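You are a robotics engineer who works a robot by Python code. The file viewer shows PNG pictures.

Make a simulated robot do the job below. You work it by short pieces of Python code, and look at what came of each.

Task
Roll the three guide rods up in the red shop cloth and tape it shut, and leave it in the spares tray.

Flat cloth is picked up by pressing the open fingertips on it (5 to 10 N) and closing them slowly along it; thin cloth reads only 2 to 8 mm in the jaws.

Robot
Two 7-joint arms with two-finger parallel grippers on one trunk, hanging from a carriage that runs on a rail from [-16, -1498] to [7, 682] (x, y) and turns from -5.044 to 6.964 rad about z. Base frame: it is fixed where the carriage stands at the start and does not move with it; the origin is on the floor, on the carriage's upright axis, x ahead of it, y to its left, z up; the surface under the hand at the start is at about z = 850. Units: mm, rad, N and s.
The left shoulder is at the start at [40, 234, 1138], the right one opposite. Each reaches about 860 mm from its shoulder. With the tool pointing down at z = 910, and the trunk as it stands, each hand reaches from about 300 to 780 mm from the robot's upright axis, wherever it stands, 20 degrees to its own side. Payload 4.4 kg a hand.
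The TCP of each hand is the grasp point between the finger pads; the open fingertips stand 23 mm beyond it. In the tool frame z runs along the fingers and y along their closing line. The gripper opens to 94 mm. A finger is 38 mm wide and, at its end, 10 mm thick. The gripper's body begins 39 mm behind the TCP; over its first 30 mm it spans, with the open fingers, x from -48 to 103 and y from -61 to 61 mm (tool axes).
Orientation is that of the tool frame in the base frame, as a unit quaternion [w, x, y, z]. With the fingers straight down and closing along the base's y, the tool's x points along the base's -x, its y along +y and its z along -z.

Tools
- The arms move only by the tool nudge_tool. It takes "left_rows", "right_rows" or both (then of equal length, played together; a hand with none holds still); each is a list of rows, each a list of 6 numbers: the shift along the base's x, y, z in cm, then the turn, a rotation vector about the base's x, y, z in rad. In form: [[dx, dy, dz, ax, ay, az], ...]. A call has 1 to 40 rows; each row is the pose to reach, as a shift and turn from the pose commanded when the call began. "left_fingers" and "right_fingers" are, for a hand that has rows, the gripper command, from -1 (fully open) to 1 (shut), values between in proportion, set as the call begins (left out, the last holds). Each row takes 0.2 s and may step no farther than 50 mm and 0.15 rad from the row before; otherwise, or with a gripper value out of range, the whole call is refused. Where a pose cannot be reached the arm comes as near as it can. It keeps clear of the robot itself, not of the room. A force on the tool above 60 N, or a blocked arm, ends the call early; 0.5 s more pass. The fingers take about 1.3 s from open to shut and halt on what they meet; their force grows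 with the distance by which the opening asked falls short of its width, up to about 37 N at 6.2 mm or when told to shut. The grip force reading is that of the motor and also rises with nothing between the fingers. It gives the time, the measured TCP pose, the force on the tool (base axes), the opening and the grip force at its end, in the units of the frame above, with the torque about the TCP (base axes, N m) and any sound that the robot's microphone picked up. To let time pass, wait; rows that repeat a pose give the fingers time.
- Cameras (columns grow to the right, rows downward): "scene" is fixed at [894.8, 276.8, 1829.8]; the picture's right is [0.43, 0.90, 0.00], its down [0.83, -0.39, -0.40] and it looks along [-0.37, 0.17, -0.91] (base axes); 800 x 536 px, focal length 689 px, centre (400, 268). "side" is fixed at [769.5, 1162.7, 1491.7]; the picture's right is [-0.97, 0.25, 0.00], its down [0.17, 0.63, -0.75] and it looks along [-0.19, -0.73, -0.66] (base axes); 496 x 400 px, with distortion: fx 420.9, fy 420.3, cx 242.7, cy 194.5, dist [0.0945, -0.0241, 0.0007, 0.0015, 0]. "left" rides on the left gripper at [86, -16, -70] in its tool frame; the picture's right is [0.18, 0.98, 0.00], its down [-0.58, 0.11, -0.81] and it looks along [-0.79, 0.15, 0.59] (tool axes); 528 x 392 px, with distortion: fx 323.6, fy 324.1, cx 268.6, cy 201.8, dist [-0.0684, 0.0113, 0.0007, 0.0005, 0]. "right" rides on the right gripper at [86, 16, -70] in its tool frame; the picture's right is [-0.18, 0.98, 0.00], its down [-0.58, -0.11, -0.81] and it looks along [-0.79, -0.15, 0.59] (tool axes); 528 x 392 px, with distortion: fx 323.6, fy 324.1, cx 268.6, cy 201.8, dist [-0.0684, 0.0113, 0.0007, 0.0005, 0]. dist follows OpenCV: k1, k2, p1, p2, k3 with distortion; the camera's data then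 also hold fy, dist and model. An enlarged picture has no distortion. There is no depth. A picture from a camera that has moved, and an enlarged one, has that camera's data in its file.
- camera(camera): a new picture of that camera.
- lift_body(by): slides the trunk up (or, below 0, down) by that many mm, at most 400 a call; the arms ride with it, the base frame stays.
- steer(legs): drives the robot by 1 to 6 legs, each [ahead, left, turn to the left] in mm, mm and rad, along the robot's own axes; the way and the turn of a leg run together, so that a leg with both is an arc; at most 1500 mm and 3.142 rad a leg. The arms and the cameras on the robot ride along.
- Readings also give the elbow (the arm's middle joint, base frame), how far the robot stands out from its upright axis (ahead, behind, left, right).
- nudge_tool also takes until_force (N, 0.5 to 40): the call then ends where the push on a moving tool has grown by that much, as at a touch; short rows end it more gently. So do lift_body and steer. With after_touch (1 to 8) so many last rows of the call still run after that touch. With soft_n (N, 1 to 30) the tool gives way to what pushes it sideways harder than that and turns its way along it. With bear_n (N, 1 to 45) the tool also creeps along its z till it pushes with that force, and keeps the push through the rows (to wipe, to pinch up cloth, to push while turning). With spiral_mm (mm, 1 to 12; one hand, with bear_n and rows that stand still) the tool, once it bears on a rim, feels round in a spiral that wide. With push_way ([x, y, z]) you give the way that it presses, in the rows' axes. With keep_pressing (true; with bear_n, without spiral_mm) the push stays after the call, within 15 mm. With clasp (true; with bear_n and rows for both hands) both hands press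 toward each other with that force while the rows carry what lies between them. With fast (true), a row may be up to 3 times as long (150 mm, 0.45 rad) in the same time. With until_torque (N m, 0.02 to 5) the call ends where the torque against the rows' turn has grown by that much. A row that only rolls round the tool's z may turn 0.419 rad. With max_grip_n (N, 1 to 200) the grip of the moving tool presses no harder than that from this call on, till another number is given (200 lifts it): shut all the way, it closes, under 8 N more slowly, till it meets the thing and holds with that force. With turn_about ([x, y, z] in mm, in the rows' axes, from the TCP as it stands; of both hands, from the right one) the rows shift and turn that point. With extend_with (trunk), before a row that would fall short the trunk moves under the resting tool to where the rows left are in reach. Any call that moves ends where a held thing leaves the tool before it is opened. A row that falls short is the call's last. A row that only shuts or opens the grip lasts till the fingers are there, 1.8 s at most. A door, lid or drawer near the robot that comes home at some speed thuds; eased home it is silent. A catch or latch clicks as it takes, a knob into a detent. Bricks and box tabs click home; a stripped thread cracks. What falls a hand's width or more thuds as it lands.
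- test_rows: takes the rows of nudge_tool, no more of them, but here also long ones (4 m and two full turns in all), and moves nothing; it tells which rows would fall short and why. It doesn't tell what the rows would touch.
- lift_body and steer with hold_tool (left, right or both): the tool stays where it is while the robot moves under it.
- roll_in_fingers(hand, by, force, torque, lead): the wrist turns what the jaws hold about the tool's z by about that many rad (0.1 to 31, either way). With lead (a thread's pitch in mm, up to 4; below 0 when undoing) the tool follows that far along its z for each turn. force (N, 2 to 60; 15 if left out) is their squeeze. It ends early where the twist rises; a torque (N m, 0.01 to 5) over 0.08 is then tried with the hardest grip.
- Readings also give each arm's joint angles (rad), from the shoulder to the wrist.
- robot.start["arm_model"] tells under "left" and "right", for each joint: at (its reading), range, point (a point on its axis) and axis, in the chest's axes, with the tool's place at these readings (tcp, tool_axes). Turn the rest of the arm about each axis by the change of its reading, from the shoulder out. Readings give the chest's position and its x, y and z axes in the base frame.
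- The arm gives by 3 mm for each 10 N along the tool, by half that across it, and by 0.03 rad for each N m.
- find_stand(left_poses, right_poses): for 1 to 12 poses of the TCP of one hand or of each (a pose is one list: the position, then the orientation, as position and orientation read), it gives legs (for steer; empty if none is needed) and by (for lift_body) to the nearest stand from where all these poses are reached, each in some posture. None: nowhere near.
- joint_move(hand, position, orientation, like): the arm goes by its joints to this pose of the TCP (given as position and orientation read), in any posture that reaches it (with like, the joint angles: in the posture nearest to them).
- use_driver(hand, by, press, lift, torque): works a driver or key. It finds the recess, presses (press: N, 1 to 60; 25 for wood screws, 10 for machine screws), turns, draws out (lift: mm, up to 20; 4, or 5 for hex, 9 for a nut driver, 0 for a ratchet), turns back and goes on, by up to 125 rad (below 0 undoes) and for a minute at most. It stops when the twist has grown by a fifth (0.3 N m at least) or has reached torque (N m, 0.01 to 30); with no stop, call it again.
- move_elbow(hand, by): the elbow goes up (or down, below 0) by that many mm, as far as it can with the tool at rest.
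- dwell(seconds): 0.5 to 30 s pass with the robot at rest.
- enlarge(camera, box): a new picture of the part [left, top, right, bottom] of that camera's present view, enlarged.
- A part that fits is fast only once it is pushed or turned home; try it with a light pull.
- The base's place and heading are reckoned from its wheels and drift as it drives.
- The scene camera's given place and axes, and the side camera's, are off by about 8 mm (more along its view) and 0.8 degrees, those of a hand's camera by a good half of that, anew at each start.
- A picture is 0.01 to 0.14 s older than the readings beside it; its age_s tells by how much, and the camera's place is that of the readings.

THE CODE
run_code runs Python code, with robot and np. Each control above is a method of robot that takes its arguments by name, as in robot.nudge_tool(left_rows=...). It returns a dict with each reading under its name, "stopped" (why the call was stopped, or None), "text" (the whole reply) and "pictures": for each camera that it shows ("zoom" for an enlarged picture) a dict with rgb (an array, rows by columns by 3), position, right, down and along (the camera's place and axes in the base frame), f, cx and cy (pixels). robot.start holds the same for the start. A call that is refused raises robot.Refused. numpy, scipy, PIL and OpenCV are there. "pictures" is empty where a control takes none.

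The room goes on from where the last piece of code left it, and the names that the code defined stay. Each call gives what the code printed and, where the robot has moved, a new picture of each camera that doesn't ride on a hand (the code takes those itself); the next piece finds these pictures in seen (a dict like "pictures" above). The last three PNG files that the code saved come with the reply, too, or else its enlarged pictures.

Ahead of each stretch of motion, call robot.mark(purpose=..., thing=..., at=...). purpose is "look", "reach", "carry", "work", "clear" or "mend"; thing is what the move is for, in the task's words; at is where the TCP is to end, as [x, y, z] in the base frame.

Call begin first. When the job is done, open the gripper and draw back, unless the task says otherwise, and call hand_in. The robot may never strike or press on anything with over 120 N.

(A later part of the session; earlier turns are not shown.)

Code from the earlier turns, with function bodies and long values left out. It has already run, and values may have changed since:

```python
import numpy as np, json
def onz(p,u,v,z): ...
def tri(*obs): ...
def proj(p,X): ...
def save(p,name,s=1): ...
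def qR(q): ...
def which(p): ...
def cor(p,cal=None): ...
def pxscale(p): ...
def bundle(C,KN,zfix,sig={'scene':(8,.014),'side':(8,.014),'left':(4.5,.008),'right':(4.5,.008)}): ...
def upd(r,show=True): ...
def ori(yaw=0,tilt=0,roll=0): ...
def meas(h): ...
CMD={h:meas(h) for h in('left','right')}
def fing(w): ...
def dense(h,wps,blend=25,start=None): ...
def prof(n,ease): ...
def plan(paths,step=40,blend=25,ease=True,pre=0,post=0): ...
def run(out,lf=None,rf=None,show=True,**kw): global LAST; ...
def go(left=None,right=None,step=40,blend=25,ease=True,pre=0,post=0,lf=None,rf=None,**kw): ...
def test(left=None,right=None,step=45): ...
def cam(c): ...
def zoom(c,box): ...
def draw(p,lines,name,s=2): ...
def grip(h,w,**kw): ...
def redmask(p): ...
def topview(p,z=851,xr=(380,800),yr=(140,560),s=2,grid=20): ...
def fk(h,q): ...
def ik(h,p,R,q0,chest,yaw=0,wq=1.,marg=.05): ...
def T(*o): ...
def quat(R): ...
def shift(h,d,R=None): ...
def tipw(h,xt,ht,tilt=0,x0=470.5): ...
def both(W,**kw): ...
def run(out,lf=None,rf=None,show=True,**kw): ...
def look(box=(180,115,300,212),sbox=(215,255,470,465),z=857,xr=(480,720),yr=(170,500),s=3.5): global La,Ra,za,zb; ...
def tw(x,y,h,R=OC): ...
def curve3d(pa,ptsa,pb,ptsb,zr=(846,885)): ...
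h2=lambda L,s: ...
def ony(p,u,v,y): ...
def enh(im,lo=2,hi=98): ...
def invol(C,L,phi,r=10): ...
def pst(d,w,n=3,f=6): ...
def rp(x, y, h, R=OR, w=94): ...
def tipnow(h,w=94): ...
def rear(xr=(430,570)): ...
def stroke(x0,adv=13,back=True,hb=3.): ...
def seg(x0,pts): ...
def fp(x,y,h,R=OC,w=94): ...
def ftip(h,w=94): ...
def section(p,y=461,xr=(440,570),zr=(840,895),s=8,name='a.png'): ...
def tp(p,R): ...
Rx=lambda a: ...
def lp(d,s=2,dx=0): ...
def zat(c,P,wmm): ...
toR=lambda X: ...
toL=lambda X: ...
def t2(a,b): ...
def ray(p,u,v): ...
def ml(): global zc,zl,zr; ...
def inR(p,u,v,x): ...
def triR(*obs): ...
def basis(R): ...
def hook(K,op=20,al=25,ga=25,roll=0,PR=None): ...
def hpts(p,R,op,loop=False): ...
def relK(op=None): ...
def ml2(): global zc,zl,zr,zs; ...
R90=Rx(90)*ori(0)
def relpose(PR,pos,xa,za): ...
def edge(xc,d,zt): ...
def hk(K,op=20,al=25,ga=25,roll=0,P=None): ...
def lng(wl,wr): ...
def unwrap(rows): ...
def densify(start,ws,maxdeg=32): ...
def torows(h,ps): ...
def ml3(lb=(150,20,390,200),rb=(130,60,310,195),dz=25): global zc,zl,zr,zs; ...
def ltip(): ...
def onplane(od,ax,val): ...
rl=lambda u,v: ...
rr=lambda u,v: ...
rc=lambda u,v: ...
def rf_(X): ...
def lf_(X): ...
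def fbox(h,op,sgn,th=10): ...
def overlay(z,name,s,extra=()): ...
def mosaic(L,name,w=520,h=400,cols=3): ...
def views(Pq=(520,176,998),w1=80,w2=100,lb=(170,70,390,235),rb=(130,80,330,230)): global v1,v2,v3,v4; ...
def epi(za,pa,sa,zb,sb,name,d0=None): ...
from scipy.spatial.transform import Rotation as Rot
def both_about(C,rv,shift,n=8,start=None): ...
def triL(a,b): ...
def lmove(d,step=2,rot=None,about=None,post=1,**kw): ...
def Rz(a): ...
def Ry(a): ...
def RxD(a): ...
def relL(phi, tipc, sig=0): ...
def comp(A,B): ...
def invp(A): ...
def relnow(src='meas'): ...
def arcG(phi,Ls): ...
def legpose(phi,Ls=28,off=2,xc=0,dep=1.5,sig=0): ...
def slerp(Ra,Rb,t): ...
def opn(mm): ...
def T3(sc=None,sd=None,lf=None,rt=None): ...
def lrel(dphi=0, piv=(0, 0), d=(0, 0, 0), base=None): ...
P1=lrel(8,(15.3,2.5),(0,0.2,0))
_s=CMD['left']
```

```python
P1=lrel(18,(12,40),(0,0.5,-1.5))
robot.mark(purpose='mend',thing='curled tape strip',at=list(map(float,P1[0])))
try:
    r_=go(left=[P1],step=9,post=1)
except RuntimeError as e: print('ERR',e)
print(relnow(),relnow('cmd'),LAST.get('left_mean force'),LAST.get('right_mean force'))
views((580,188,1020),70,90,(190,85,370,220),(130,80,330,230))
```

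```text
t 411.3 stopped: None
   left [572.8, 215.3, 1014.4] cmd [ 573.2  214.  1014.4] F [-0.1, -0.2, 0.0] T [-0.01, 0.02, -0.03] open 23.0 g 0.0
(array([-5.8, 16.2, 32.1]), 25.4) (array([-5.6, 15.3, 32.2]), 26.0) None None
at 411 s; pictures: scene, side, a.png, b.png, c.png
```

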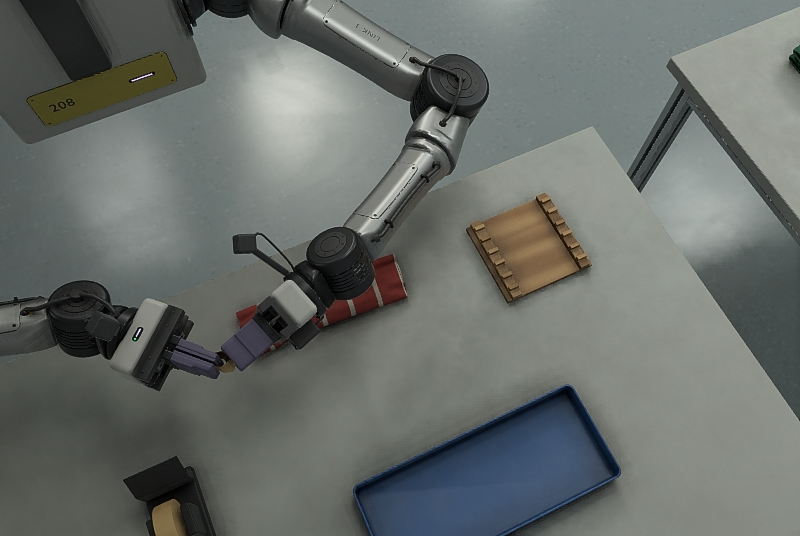

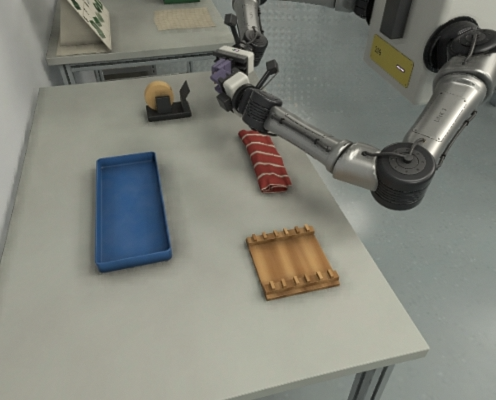

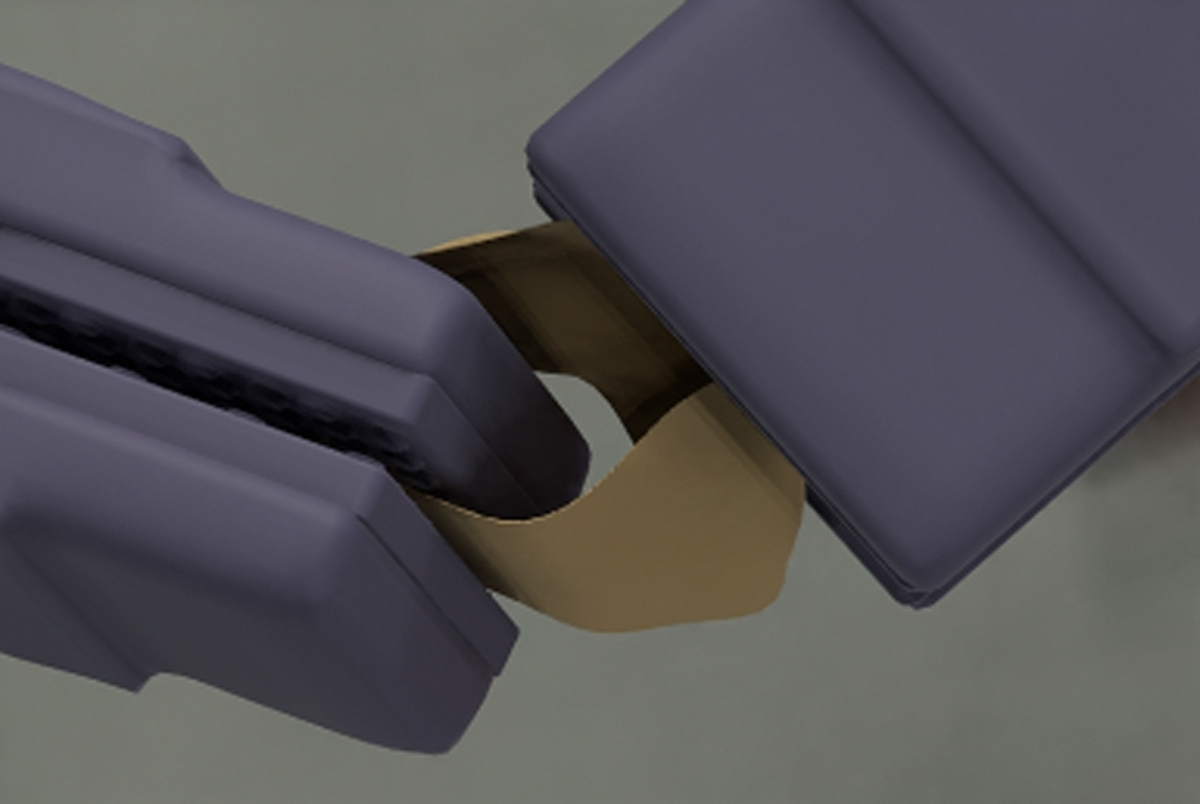

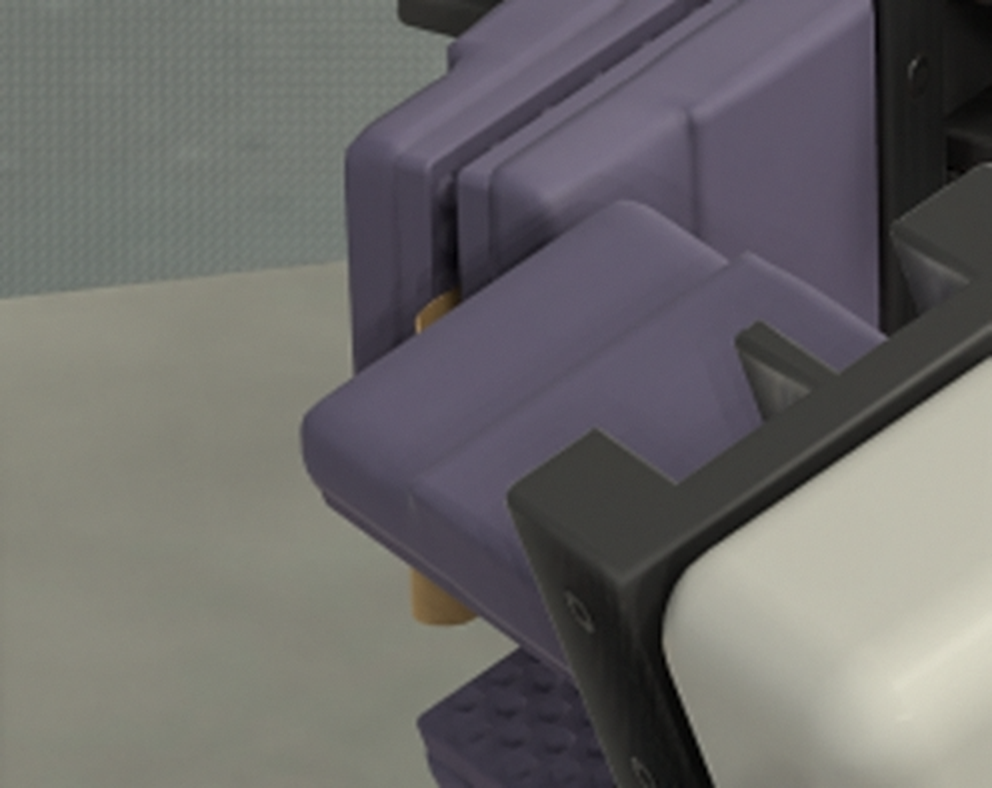

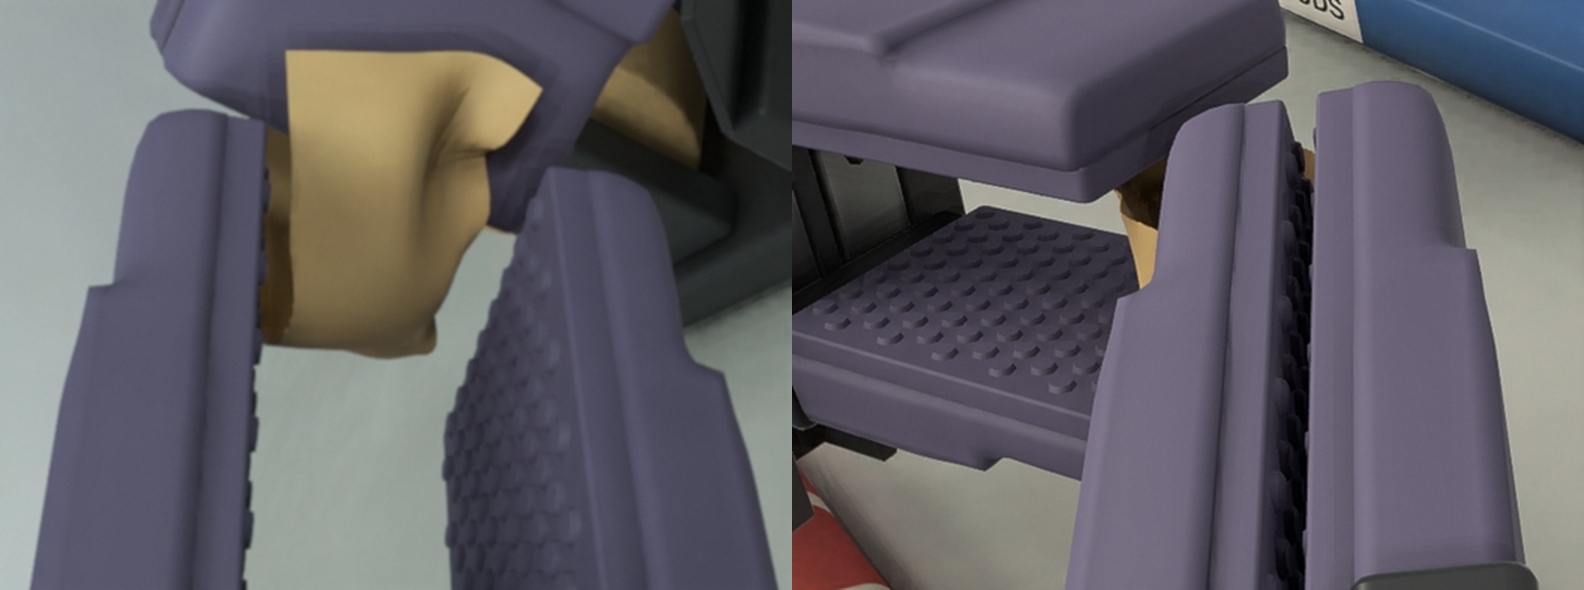

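```python
EN=np.array([0,-1.,0]); EZ=np.array([0,0,1.]); EX=np.array([1.,0,0])
def padpose(K,phi,ga,op,al=0):
    # left pose in the right tool frame; K=(x,n,z): the inner (+y) pad's leading corner
    f,g,a=np.radians([phi,ga,al]); t=np.sin(f)*EN-np.cos(f)*EZ; m=np.cos(f)*EN+np.sin(f)*EZ
    xp=np.cos(a)*EX+np.sin(a)*m; mp=-np.sin(a)*EX+np.cos(a)*m
    zl=-(np.cos(g)*xp+np.sin(g)*t); yl=-mp; R=Rot.from_matrix(np.c_[np.cross(yl,zl),yl,zl])
    k=K[0]*EX+K[1]*EN+K[2]*EZ
    return k-R.apply([-19,op/2,23.]),R
def Know(op=None,src='meas'):
    Pr_,Pl_=(meas('right'),meas('left')) if src=='meas' else (CMD['right'],CMD['left'])
    p,R=comp(invp(Pr_),Pl_); op=LAST['left_opening'] if op is None else op
    k=p+R.apply([-19,op/2,23.]); return np.round([k[0],-k[1],k[2]],1)
def RA(a,roll=0,pitch=0): return Rz(a-90)*RxD(-pitch)*Ry(roll)*R90
Pm3=np.array([600,165,1020.])
tipR=CMD['right'][0]+CMD['right'][1].apply([0,0,23.])
rel0=comp(invp(CMD['right']),CMD['left']); relA=padpose((24,11,36),90,45,22)
def relpath(A,B,ctrl,ts):
    ta=A[0]+A[1].apply([0,0,23.]); tb=B[0]+B[1].apply([0,0,23.]); out=[]
    for t in ts:
        c=(1-t)**3*ta+3*t*(1-t)**2*ctrl[0]+3*t*t*(1-t)*ctrl[1]+t**3*tb
        u=np.clip((t-0.1)/0.85,0,1); R=slerp(A[1],B[1],u*u*(3-2*u)); out.append((c-R.apply([0,0,23.]),R))
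    return out
ts=np.linspace(0,1,13)[1:]
rp_=relpath(rel0,relA,[np.array([-5,-65,50.]),np.array([70,-40,65.])],ts)
pb={'left':[],'right':[]}
for t,rl in zip(ts,rp_):
    Pr_=tp(tipR*(1-t)+Pm3*t,slerp(CMD['right'][1],RA(10),t)); pb['right'].append(Pr_); pb['left'].append(comp(Pr_,rl))
tour={'left':[],'right':[]}
def bendpose(beta,Ls=50,op=2):
    # left holds the end in line (beta=0) or turned by beta toward the backing side, about its tip
    return padpose((-24,op/2,23+Ls),180+beta,90,op)
keys=[(RA(10),Pm3,padpose((0,11,36),90,45,22)),(RA(45),(590,170,1020),padpose((0,8,42),130,45,3)),(RA(80),(570,175,1020),padpose((0,2,45),170,45,3)),(RA(80),(570,175,1020),padpose((-21,2,73),180,40,3)),(RA(85),(560,175,1020),bendpose(0)),
 (RA(80,-45),(540,190,1015),bendpose(20)),(RA(65,-85,10),(510,230,1000),bendpose(65)),(RA(35,-90,20),(470,290,965),bendpose(100)),(RA(-2,-90,25),(445,328,880),bendpose(115))]
for R_,p_,rl in keys:
    Pr_=tp(np.array(p_,float),R_); tour['right'].append(Pr_); tour['left'].append(comp(Pr_,rl))
print(np.round(tour['left'][-1][1].as_matrix(),2),tour['left'][-1][0])
test(left=pb['left'],right=pb['right'],step=60)
test(left=pb['left'][2::3]+tour['left'],right=pb['right'][2::3]+tour['right'],step=130)
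for rl in rp_:
    t_=rl[0]+rl[1].apply([0,0,23.]); c_=rl[0]+rl[1].apply([86,-16,-70.]); print(np.round([t_[0],-t_[1],t_[2]]),np.round([c_[0],-c_[1],c_[2]]))
```

```text
[[ 0.03  1.    0.  ]
 [ 1.   -0.03 -0.  ]
 [-0.    0.   -1.  ]] [488.69153532 321.47121024 880.96277913]
every row is in reach
every row is in reach
[-4. 26. 37.] [ 39. 143.   9.]
[ 0. 34. 41.] [ 46. 150.  12.]
[ 6. 39. 45.] [ 61. 150.  13.]
[13. 42. 48.] [ 81. 144.  13.]
[21. 43. 51.] [105. 131.  15.]
[28. 41. 53.] [129. 113.  21.]
[35. 37. 54.] [149.  91.  31.]
[41. 32. 55.] [163.  68.  43.]
[45. 25. 55.] [170.  46.  54.]
[46. 17. 53.] [172.  28.  63.]
[43.  8. 51.] [170.  13.  66.]
[37. -2. 47.] [164.   3.  63.]
at 411 s; pictures: scene, side
```

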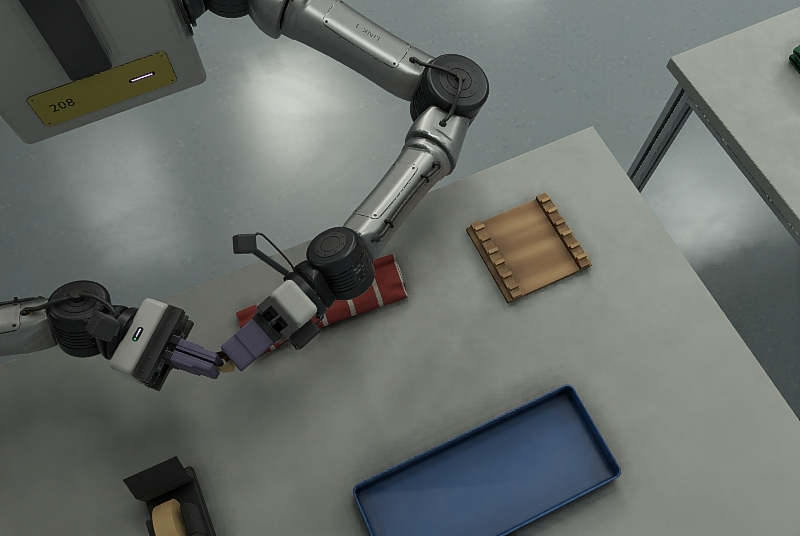

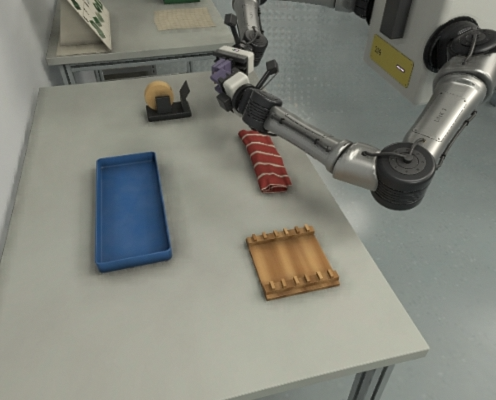

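```python
def fingerpts(P,op):
    xs=np.linspace(-19,19,14); out=[]
    for sg in (1,-1):
        for z in np.linspace(23,-20,12):
            th=10+0.15*(23-z)
            for y in (op/2,op/2+th/2,op/2+th):
                out+=[(x,sg*y,z) for x in xs]
    q=P[0]+P[1].apply(np.array(out)); return np.c_[q[:,0],-q[:,1],q[:,2]]
def boxd(q,lo,hi): return np.linalg.norm(np.maximum(0,np.maximum(np.array(lo)-q,q-np.array(hi))),axis=1).min()
rp_=relpath(rel0,relA,[np.array([-5,-85,58.]),np.array([80,-45,70.])],ts)
for rl in rp_:
    q=fingerpts(rl,23); print(round(boxd(q,(-19,0,15),(12,21,43)),1),round(boxd(q,(-19,-15,-40),(19,15,23)),1))
pb={'left':[],'right':[]}
for t,rl in zip(ts,rp_):
    Pr_=tp(tipR*(1-t)+Pm3*t,slerp(CMD['right'][1],RA(10),t)); pb['right'].append(Pr_); pb['left'].append(comp(Pr_,rl))
o=plan(pb,step=24,blend=0); print(len(o['left']))
test(left=pb['left'],right=pb['right'],step=60)
```

```text
6.5 20.6
18.8 32.7
27.8 40.5
33.9 44.5
35.4 44.0
35.5 41.8
34.5 39.9
32.6 37.8
29.5 33.9
25.4 27.0
20.0 16.9
12.0 5.6
24
every row is in reach
at 411 s; pictures: scene, side
```

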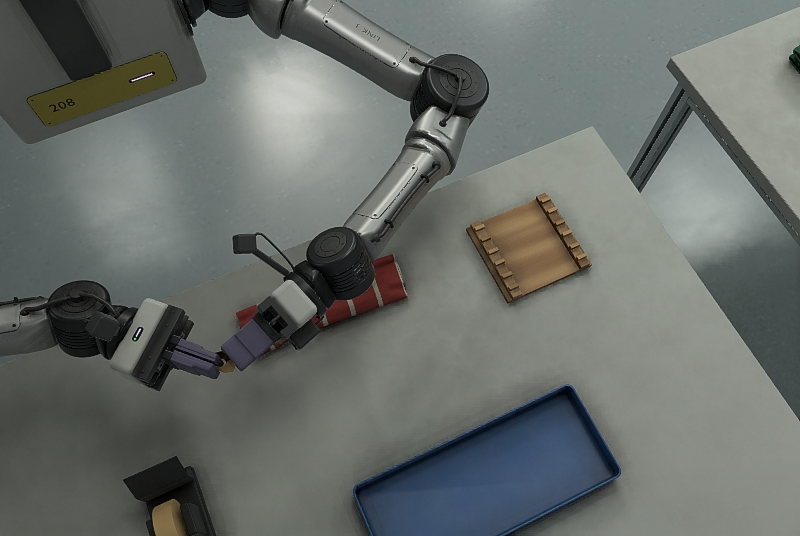

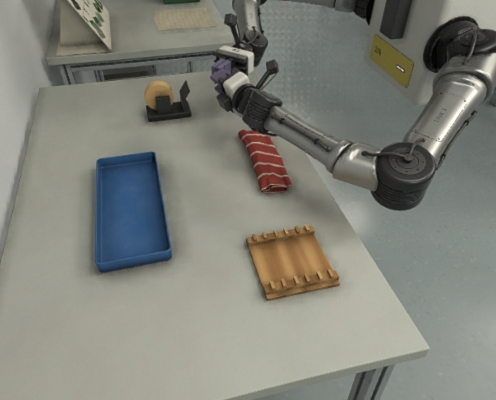

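```python
relA=padpose((22,11,36),90,45,23)
rp_=relpath(rel0,relA,[np.array([-5,-72,54.]),np.array([72,-42,66.])],ts)
pb={'left':[],'right':[]}
for t,rl in zip(ts,rp_):
    Pr_=tp(tipR*(1-t)+Pm3*t,slerp(CMD['right'][1],RA(10),t)); pb['right'].append(Pr_); pb['left'].append(comp(Pr_,rl))
print([round(boxd(fingerpts(rl,23),(-19,0,15),(12,21,43))) for rl in rp_])
robot.mark(purpose='mend',thing='curled tape strip',at=list(map(float,pb['left'][-1][0])))
r_=go(left=pb['left'],right=pb['right'],step=22,blend=0,post=1)
print(Know(),Know(src='cmd'),LAST['left_joint angles'],LAST['right_joint angles'])
views((610,176,1022),70,90,(170,70,390,235),(130,80,330,230))
```

```text
[4, 14, 21, 27, 29, 29, 28, 27, 25, 21, 17, 10]
t 416.9 stopped: None
   left [621.4, 184.9, 1070.4] cmd [ 621.7  182.9 1071.7] F [0.2, -0.4, 0.7] T [0.02, 0.01, 0.01] open 23.0 g 0.1
   right [575.0, 161.7, 1019.9] cmd [ 577.3  161.  1020. ] F [0.1, -0.4, -0.1] T [-0.01, -0.03, 0.06] open 1.4 g 37.4
[20.7 12.1 38.2] [22. 11. 36.] [1.967, 0.431, -1.937, 1.398, 2.468, -0.805, 2.393] [1.621, 0.382, -1.824, 2.002, -0.087, -1.456, -1.335]
at 417 s; pictures: scene, side, a.png, b.png, c.png
```

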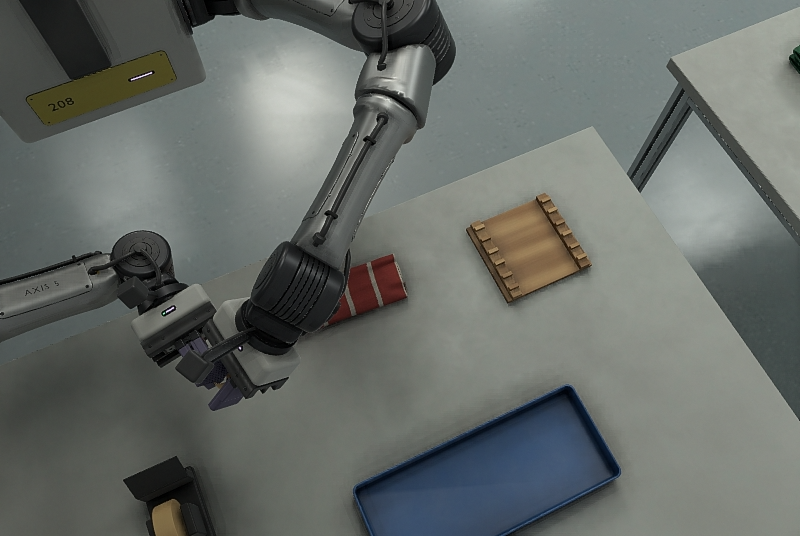

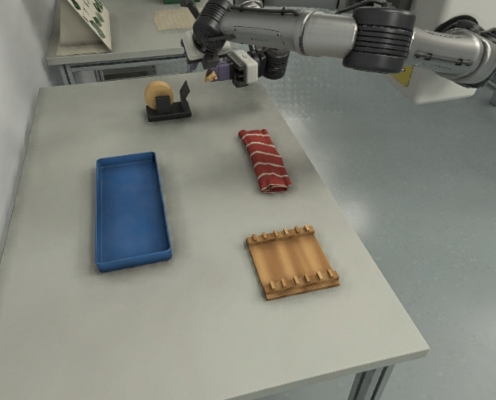

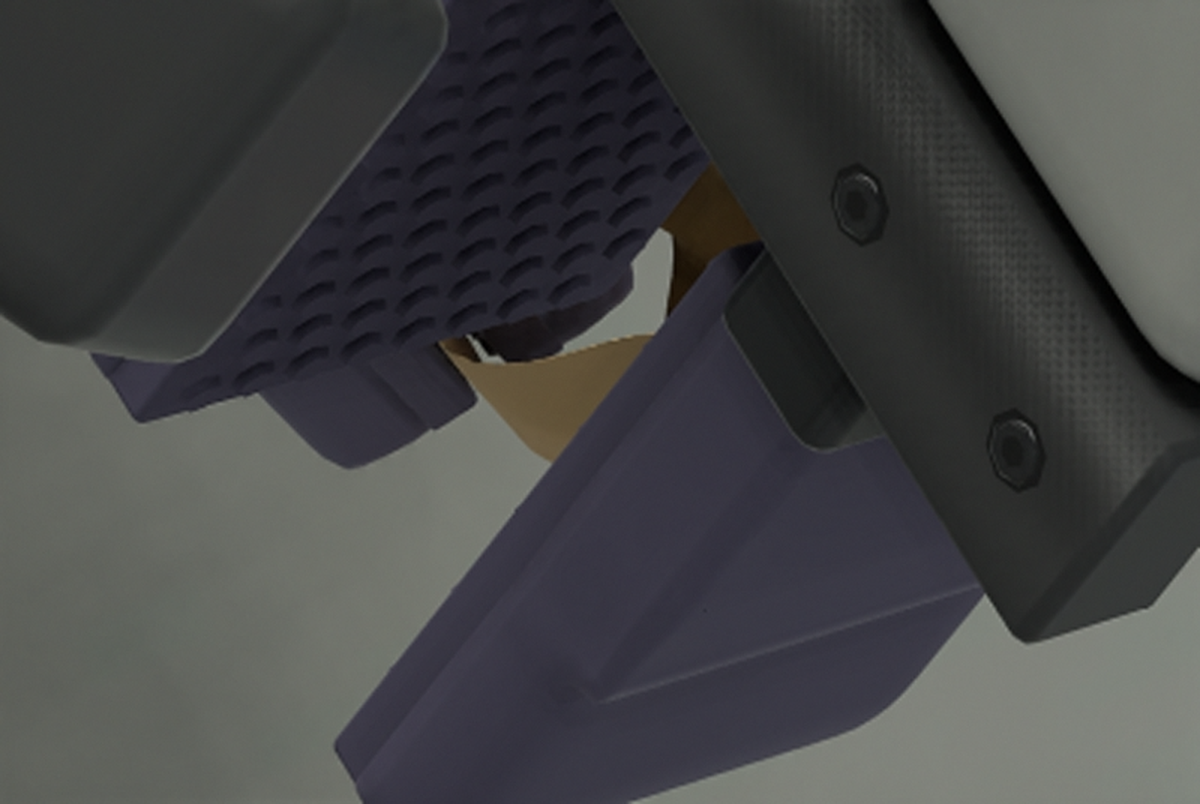

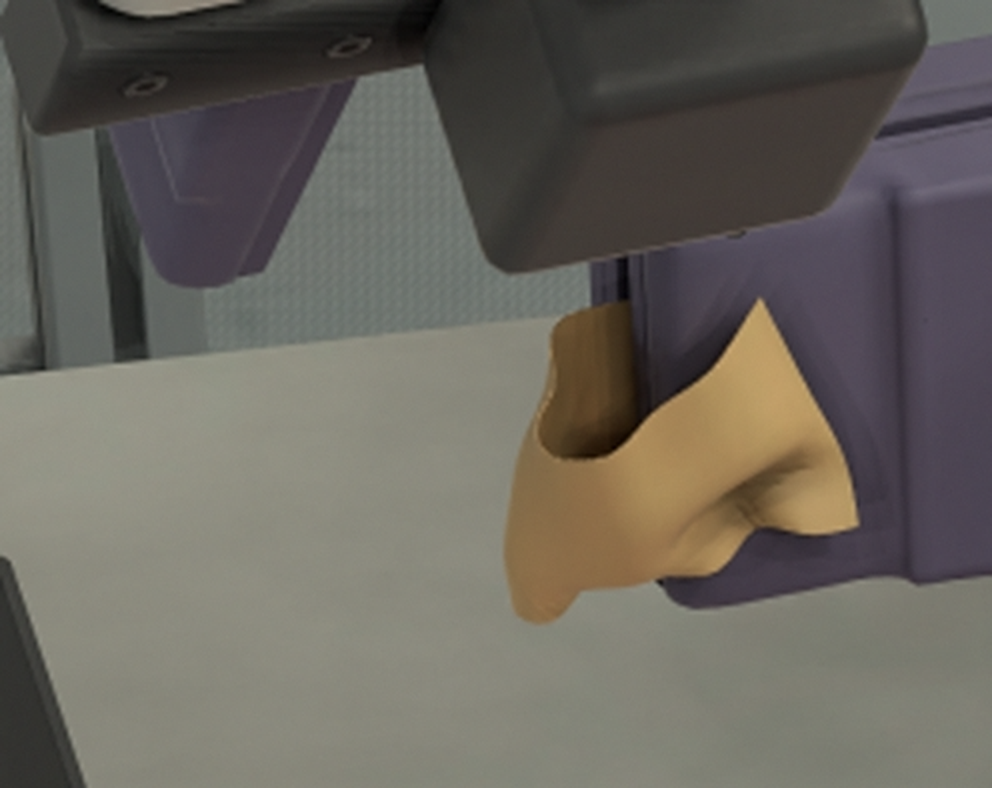

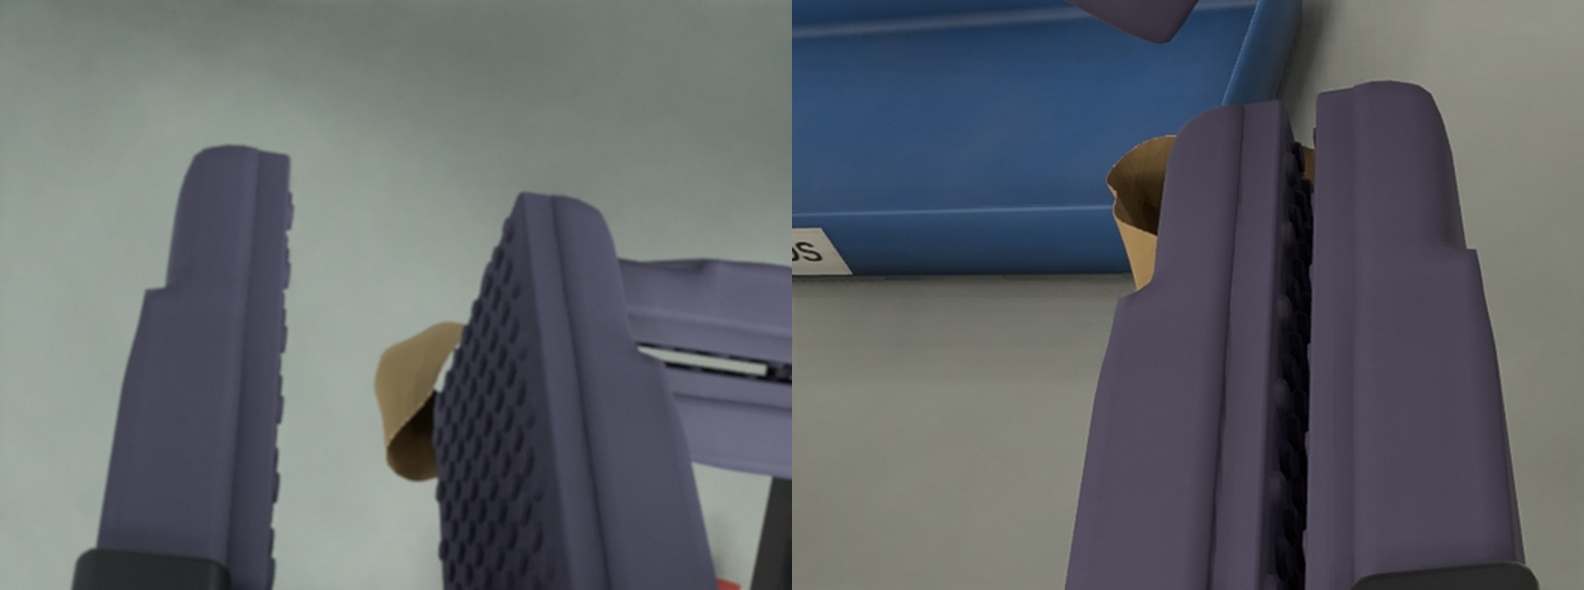

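```python
def dens(P,n=12):
    P=np.array(P,float); return np.vstack([np.linspace(P[i],P[i+1],n,endpoint=False) for i in range(len(P)-1)]+[P[-1:]])
def rayR(z,u,v):
    p,R=meas('right'); o,d=ray(cor(z),u,v); o=R.inv().apply(o-p); d=R.inv().apply(d); return o*[1,-1,1],d*[1,-1,1]
Us=[(630,300),(585,310),(553,328),(550,385),(538,430),(548,453),(580,461),(620,455),(655,410),(715,370),(760,297)]
Ur=[(1175,136),(1150,140),(1128,154),(1107,182),(1116,195),(1116,208),(1132,226),(1157,233)]
Ul=[(447,365),(435,392),(412,415),(392,435),(386,458),(398,475),(415,481),(435,478)]
for nm,z,P,s,off in (('side',v2,Us,2,0),('right',v4,Ur,1.5,792),('left',v3,Ul,1.5,0)):
    print(nm)
    for u,v in P:
        o,d=rayR(z,(u-off)/s,v/s)
        print('  ',(u,v),[tuple(np.round((o+d*(xx-o[0])/d[0])[1:],1)) for xx in (2,6,10)])
overlay(v2,'a.png',2.0); overlay(v3,'b.png',2.0); overlay(v4,'c.png',2.0)
```

```text
side
   (630, 300) [(np.float64(-8.2), np.float64(19.6)), (np.float64(-0.0), np.float64(22.5)), (np.float64(8.2), np.float64(25.4))]
   (585, 310) [(np.float64(-7.9), np.float64(24.1)), (np.float64(0.3), np.float64(27.0)), (np.float64(8.5), np.float64(29.9))]
   (553, 328) [(np.float64(-5.6), np.float64(28.1)), (np.float64(2.6), np.float64(31.0)), (np.float64(10.8), np.float64(33.8))]
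   (550, 385) [(np.float64(5.4), np.float64(32.5)), (np.float64(13.5), np.float64(35.3)), (np.float64(21.6), np.float64(38.2))]
   (538, 430) [(np.float64(13.6), np.float64(36.8)), (np.float64(21.6), np.float64(39.5)), (np.float64(29.7), np.float64(42.3))]
   (548, 453) [(np.float64(18.3), np.float64(37.6)), (np.float64(26.3), np.float64(40.3)), (np.float64(34.3), np.float64(43.1))]
   (580, 461) [(np.float64(21.0), np.float64(35.5)), (np.float64(29.0), np.float64(38.3)), (np.float64(36.9), np.float64(41.1))]
   (620, 455) [(np.float64(21.3), np.float64(31.8)), (np.float64(29.3), np.float64(34.6)), (np.float64(37.3), np.float64(37.5))]
   (655, 410) [(np.float64(14.0), np.float64(25.7)), (np.float64(22.1), np.float64(28.5)), (np.float64(30.1), np.float64(31.4))]
   (715, 370) [(np.float64(8.6), np.float64(17.7)), (np.float64(16.6), np.float64(20.7)), (np.float64(24.7), np.float64(23.6))]
   (760, 297) [(np.float64(-4.0), np.float64(8.4)), (np.float64(4.2), np.float64(11.5)), (np.float64(12.4), np.float64(14.5))]
right
   (1175, 136) [(np.float64(17.6), np.float64(44.0)), (np.float64(16.0), np.float64(38.6)), (np.float64(14.3), np.float64(33.2))]
   (1150, 140) [(np.float64(20.5), np.float64(44.0)), (np.float64(18.7), np.float64(38.6)), (np.float64(16.9), np.float64(33.2))]
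   (1128, 154) [(np.float64(22.8), np.float64(42.2)), (np.float64(20.9), np.float64(36.9)), (np.float64(19.0), np.float64(31.6))]
   (1107, 182) [(np.float64(24.8), np.float64(38.0)), (np.float64(22.8), np.float64(32.9)), (np.float64(20.8), np.float64(27.8))]
   (1116, 195) [(np.float64(23.5), np.float64(35.7)), (np.float64(21.5), np.float64(30.7)), (np.float64(19.6), np.float64(25.7))]
   (1116, 208) [(np.float64(23.3), np.float64(33.6)), (np.float64(21.3), np.float64(28.7)), (np.float64(19.4), np.float64(23.8))]
   (1132, 226) [(np.float64(21.2), np.float64(30.4)), (np.float64(19.3), np.float64(25.6)), (np.float64(17.5), np.float64(20.9))]
   (1157, 233) [(np.float64(18.3), np.float64(28.7)), (np.float64(16.6), np.float64(24.1)), (np.float64(15.0), np.float64(19.4))]
left
   (447, 365) [(np.float64(6.2), np.float64(33.1)), (np.float64(6.1), np.float64(34.0)), (np.float64(6.0), np.float64(34.9))]
   (435, 392) [(np.float64(10.4), np.float64(34.3)), (np.float64(10.1), np.float64(35.2)), (np.float64(9.9), np.float64(36.1))]
   (412, 415) [(np.float64(14.1), np.float64(37.1)), (np.float64(13.8), np.float64(38.0)), (np.float64(13.5), np.float64(38.8))]
   (392, 435) [(np.float64(17.4), np.float64(39.6)), (np.float64(17.0), np.float64(40.4)), (np.float64(16.6), np.float64(41.2))]
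   (386, 458) [(np.float64(20.9), np.float64(40.0)), (np.float64(20.4), np.float64(40.8)), (np.float64(19.9), np.float64(41.5))]
   (398, 475) [(np.float64(23.1), np.float64(37.9)), (np.float64(22.6), np.float64(38.7)), (np.float64(22.0), np.float64(39.5))]
   (415, 481) [(np.float64(23.7), np.float64(35.2)), (np.float64(23.1), np.float64(36.1)), (np.float64(22.6), np.float64(37.0))]
   (435, 478) [(np.float64(22.9), np.float64(32.3)), (np.float64(22.4), np.float64(33.3)), (np.float64(21.8), np.float64(34.2))]
at 417 s; pictures: a.png, b.png, c.png
```

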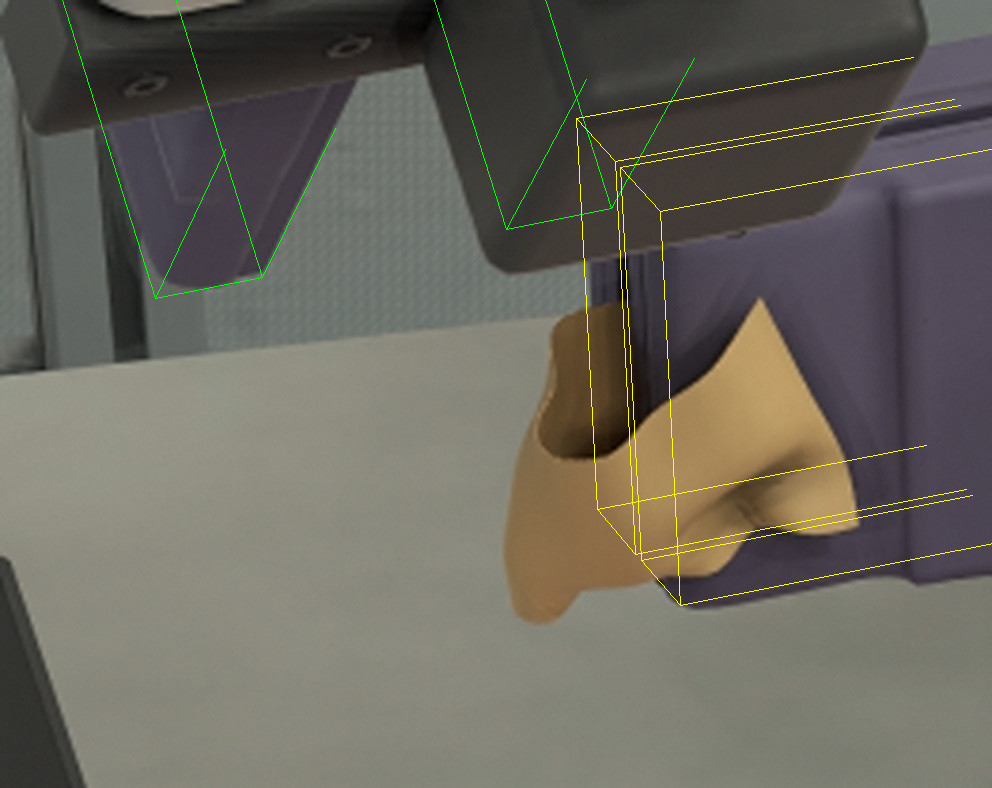

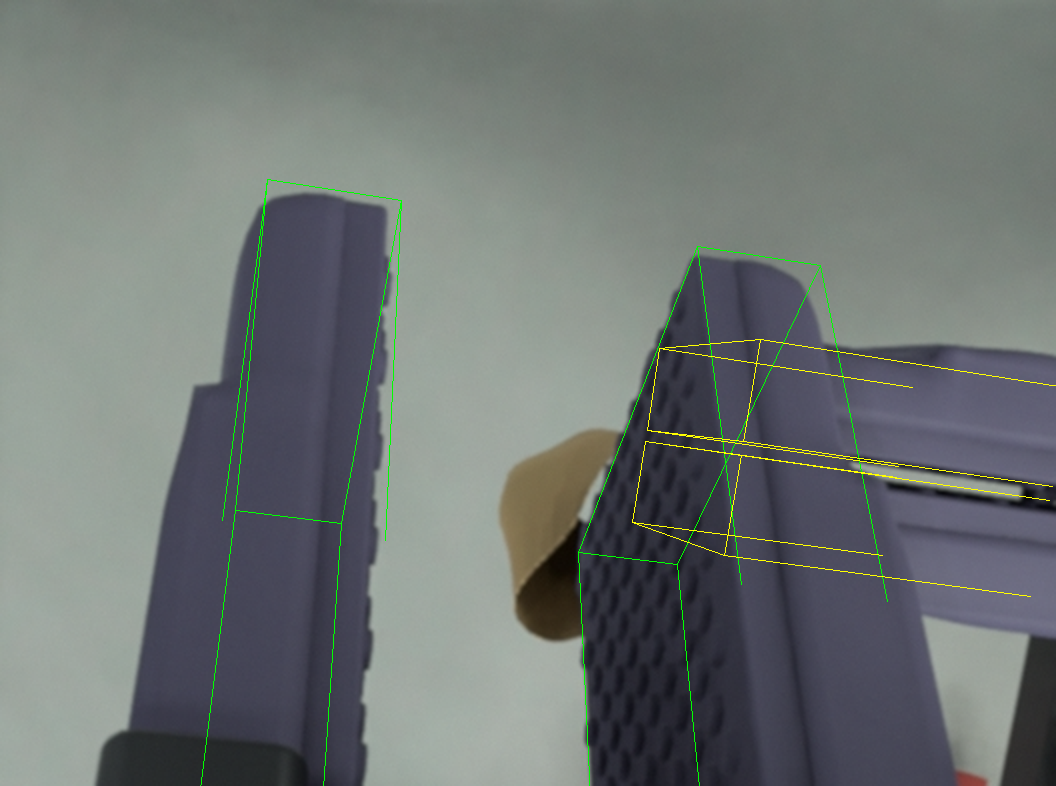

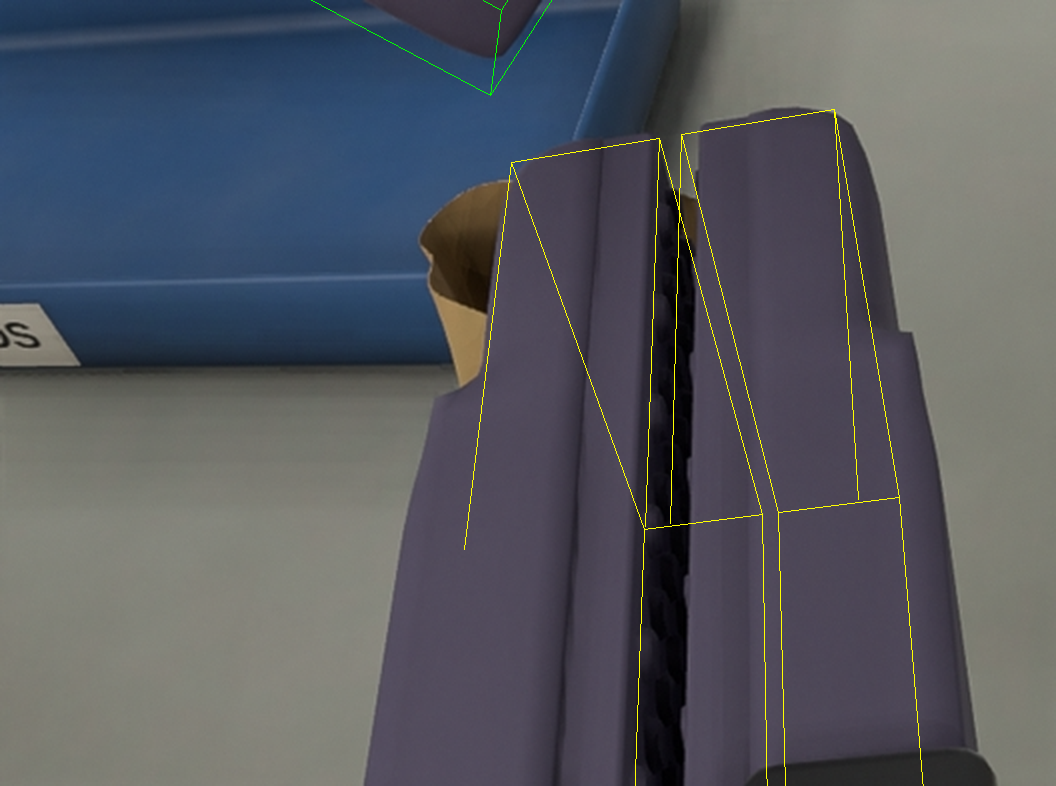

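```python
Uc=np.array([(7,0,23),(7,0.3,28),(6.5,3,32),(6,6,34),(5,10,35.2),(4.5,14,37.8),(4,17.3,39.8),(3.5,20.8,40.2),(3.3,23,38),(3.3,23.5,35.5),(3.5,22.8,32.5),(5,20,27),(8,17,21),(11,14.5,14)])
Lc=np.array([(-17,0,23),(-17,0,28),(-17,0.5,32),(-17.5,2,35),(-18,4,38),(-18.5,7,40),(-19,10,40.5),(-19,12,39),(-19,13,37),(-19,13,34),(-18,13,30),(-16,13,25),(-13,14,19),(-10,14,8)])
Sp=np.vstack([dens(Uc*(1-w)+Lc*w,4) for w in np.linspace(0,0.7,15)])*[1,-1,1]
Rp=np.array([(x,-n,z) for x in np.linspace(-19,19,14) for n in np.linspace(-11,11,9) for z in (24,20)],float)
def sdf_inner(P,op,pts):
    q=P[1].inv().apply(pts-P[0]); th=10+0.15*(23-q[:,2])
    dx=np.abs(q[:,0])-19; dz=q[:,2]-23; dy=np.maximum(op/2-q[:,1],q[:,1]-op/2-th)
    D=np.c_[dx,dy,dz]; return np.linalg.norm(np.maximum(D,0),axis=1)+np.minimum(D.max(1),0)
best=[]
for phi in (85,90,95,100,105,110,115,120):
  for al in (0,10,20,30):
    for ga in (40,45,50,55):
      b=None
      for kx in np.arange(0,-9,-1.):
        ok=None
        for kn in np.arange(8,16,1.):
          for kz in np.arange(30,38,1.):
            P=padpose((kx,kn,kz),phi,ga,23,al); d1=sdf_inner(P,23,Sp).min()
            if d1<0.3: continue
            d2=sdf_inner(P,23,Rp).min()
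            if d2>1.0 and (ok is None or d1>ok[0]): ok=(round(d1,1),round(d2,1),kx,kn,kz)
        if ok: b=ok
        else: break
      if b: best.append((b[2],-b[0],phi,al,ga,b))
best.sort()
for b in best[:14]: print(b)
```

```text
(np.float64(-1.0), np.float64(-0.6), 120, 30, 55, (np.float64(0.6), np.float64(1.2), np.float64(-1.0), np.float64(13.0), np.float64(32.0)))
(np.float64(-1.0), np.float64(-0.5), 115, 30, 55, (np.float64(0.5), np.float64(1.3), np.float64(-1.0), np.float64(13.0), np.float64(32.0)))
(np.float64(-1.0), np.float64(-0.4), 120, 30, 50, (np.float64(0.4), np.float64(1.7), np.float64(-1.0), np.float64(14.0), np.float64(33.0)))
(np.float64(0.0), np.float64(-0.8), 110, 30, 50, (np.float64(0.8), np.float64(1.1), np.float64(0.0), np.float64(14.0), np.float64(32.0)))
(np.float64(0.0), np.float64(-0.8), 110, 30, 55, (np.float64(0.8), np.float64(1.3), np.float64(0.0), np.float64(13.0), np.float64(32.0)))
(np.float64(0.0), np.float64(-0.7), 90, 30, 55, (np.float64(0.7), np.float64(2.1), np.float64(0.0), np.float64(15.0), np.float64(32.0)))
(np.float64(0.0), np.float64(-0.7), 105, 30, 50, (np.float64(0.7), np.float64(1.2), np.float64(0.0), np.float64(14.0), np.float64(32.0)))
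(np.float64(0.0), np.float64(-0.7), 105, 30, 55, (np.float64(0.7), np.float64(1.6), np.float64(0.0), np.float64(14.0), np.float64(32.0)))
(np.float64(0.0), np.float64(-0.7), 115, 30, 50, (np.float64(0.7), np.float64(2.0), np.float64(0.0), np.float64(14.0), np.float64(33.0)))
(np.float64(0.0), np.float64(-0.6), 85, 30, 55, (np.float64(0.6), np.float64(1.8), np.float64(0.0), np.float64(15.0), np.float64(32.0)))
(np.float64(0.0), np.float64(-0.6), 100, 30, 55, (np.float64(0.6), np.float64(1.7), np.float64(0.0), np.float64(14.0), np.float64(32.0)))
(np.float64(0.0), np.float64(-0.6), 110, 20, 50, (np.float64(0.6), np.float64(1.5), np.float64(0.0), np.float64(14.0), np.float64(34.0)))
(np.float64(0.0), np.float64(-0.6), 115, 30, 45, (np.float64(0.6), np.float64(1.4), np.float64(0.0), np.float64(14.0), np.float64(33.0)))
(np.float64(0.0), np.float64(-0.6), 120, 30, 45, (np.float64(0.6), np.float64(1.7), np.float64(0.0), np.float64(15.0), np.float64(34.0)))
at 417 s; pictures: none, as the robot has not moved
```

```python
def rbase():  # where the right hand really is
    return (meas('right')[0],CMD['right'][1])
def hookto(K,phi,ga,op,al,step=6,post=1,fix=True,**kw):
    P=comp(rbase(),padpose(K,phi,ga,op,al))
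    robot.mark(purpose='mend',thing='curled tape strip',at=list(map(float,P[0])))
    r=go(left=[P],step=step,post=post,**kw); print('K',Know(),LAST.get('left_mean force'),LAST.get('right_mean force')); return r
for K in [(9,12.5,36.5),(4,13,34.8),(-1.5,13.5,33)]:
    P=padpose(K,105,50,20,20); print(round(sdf_inner(P,20,Sp).min(),1),round(sdf_inner(P,20,Rp).min(),1))
r_=hookto((9,12.5,36.5),105,50,20,20,step=10,lf=20)
views((610,176,1022),70,70,(170,90,390,255),(130,60,330,210))
```

```text
4.3 4.1
1.2 2.5
-0.1 0.6
t 420.6 stopped: None
   left [628.2, 184.2, 1053.8] cmd [ 628.6  184.  1053. ] F [-0.5, 0.1, 0.2] T [0.02, 0.03, 0.01] open 20.1 g 0.0
K [ 9.7 13.1 35.6] None None
at 421 s; pictures: scene, side, a.png, b.png, c.png
```

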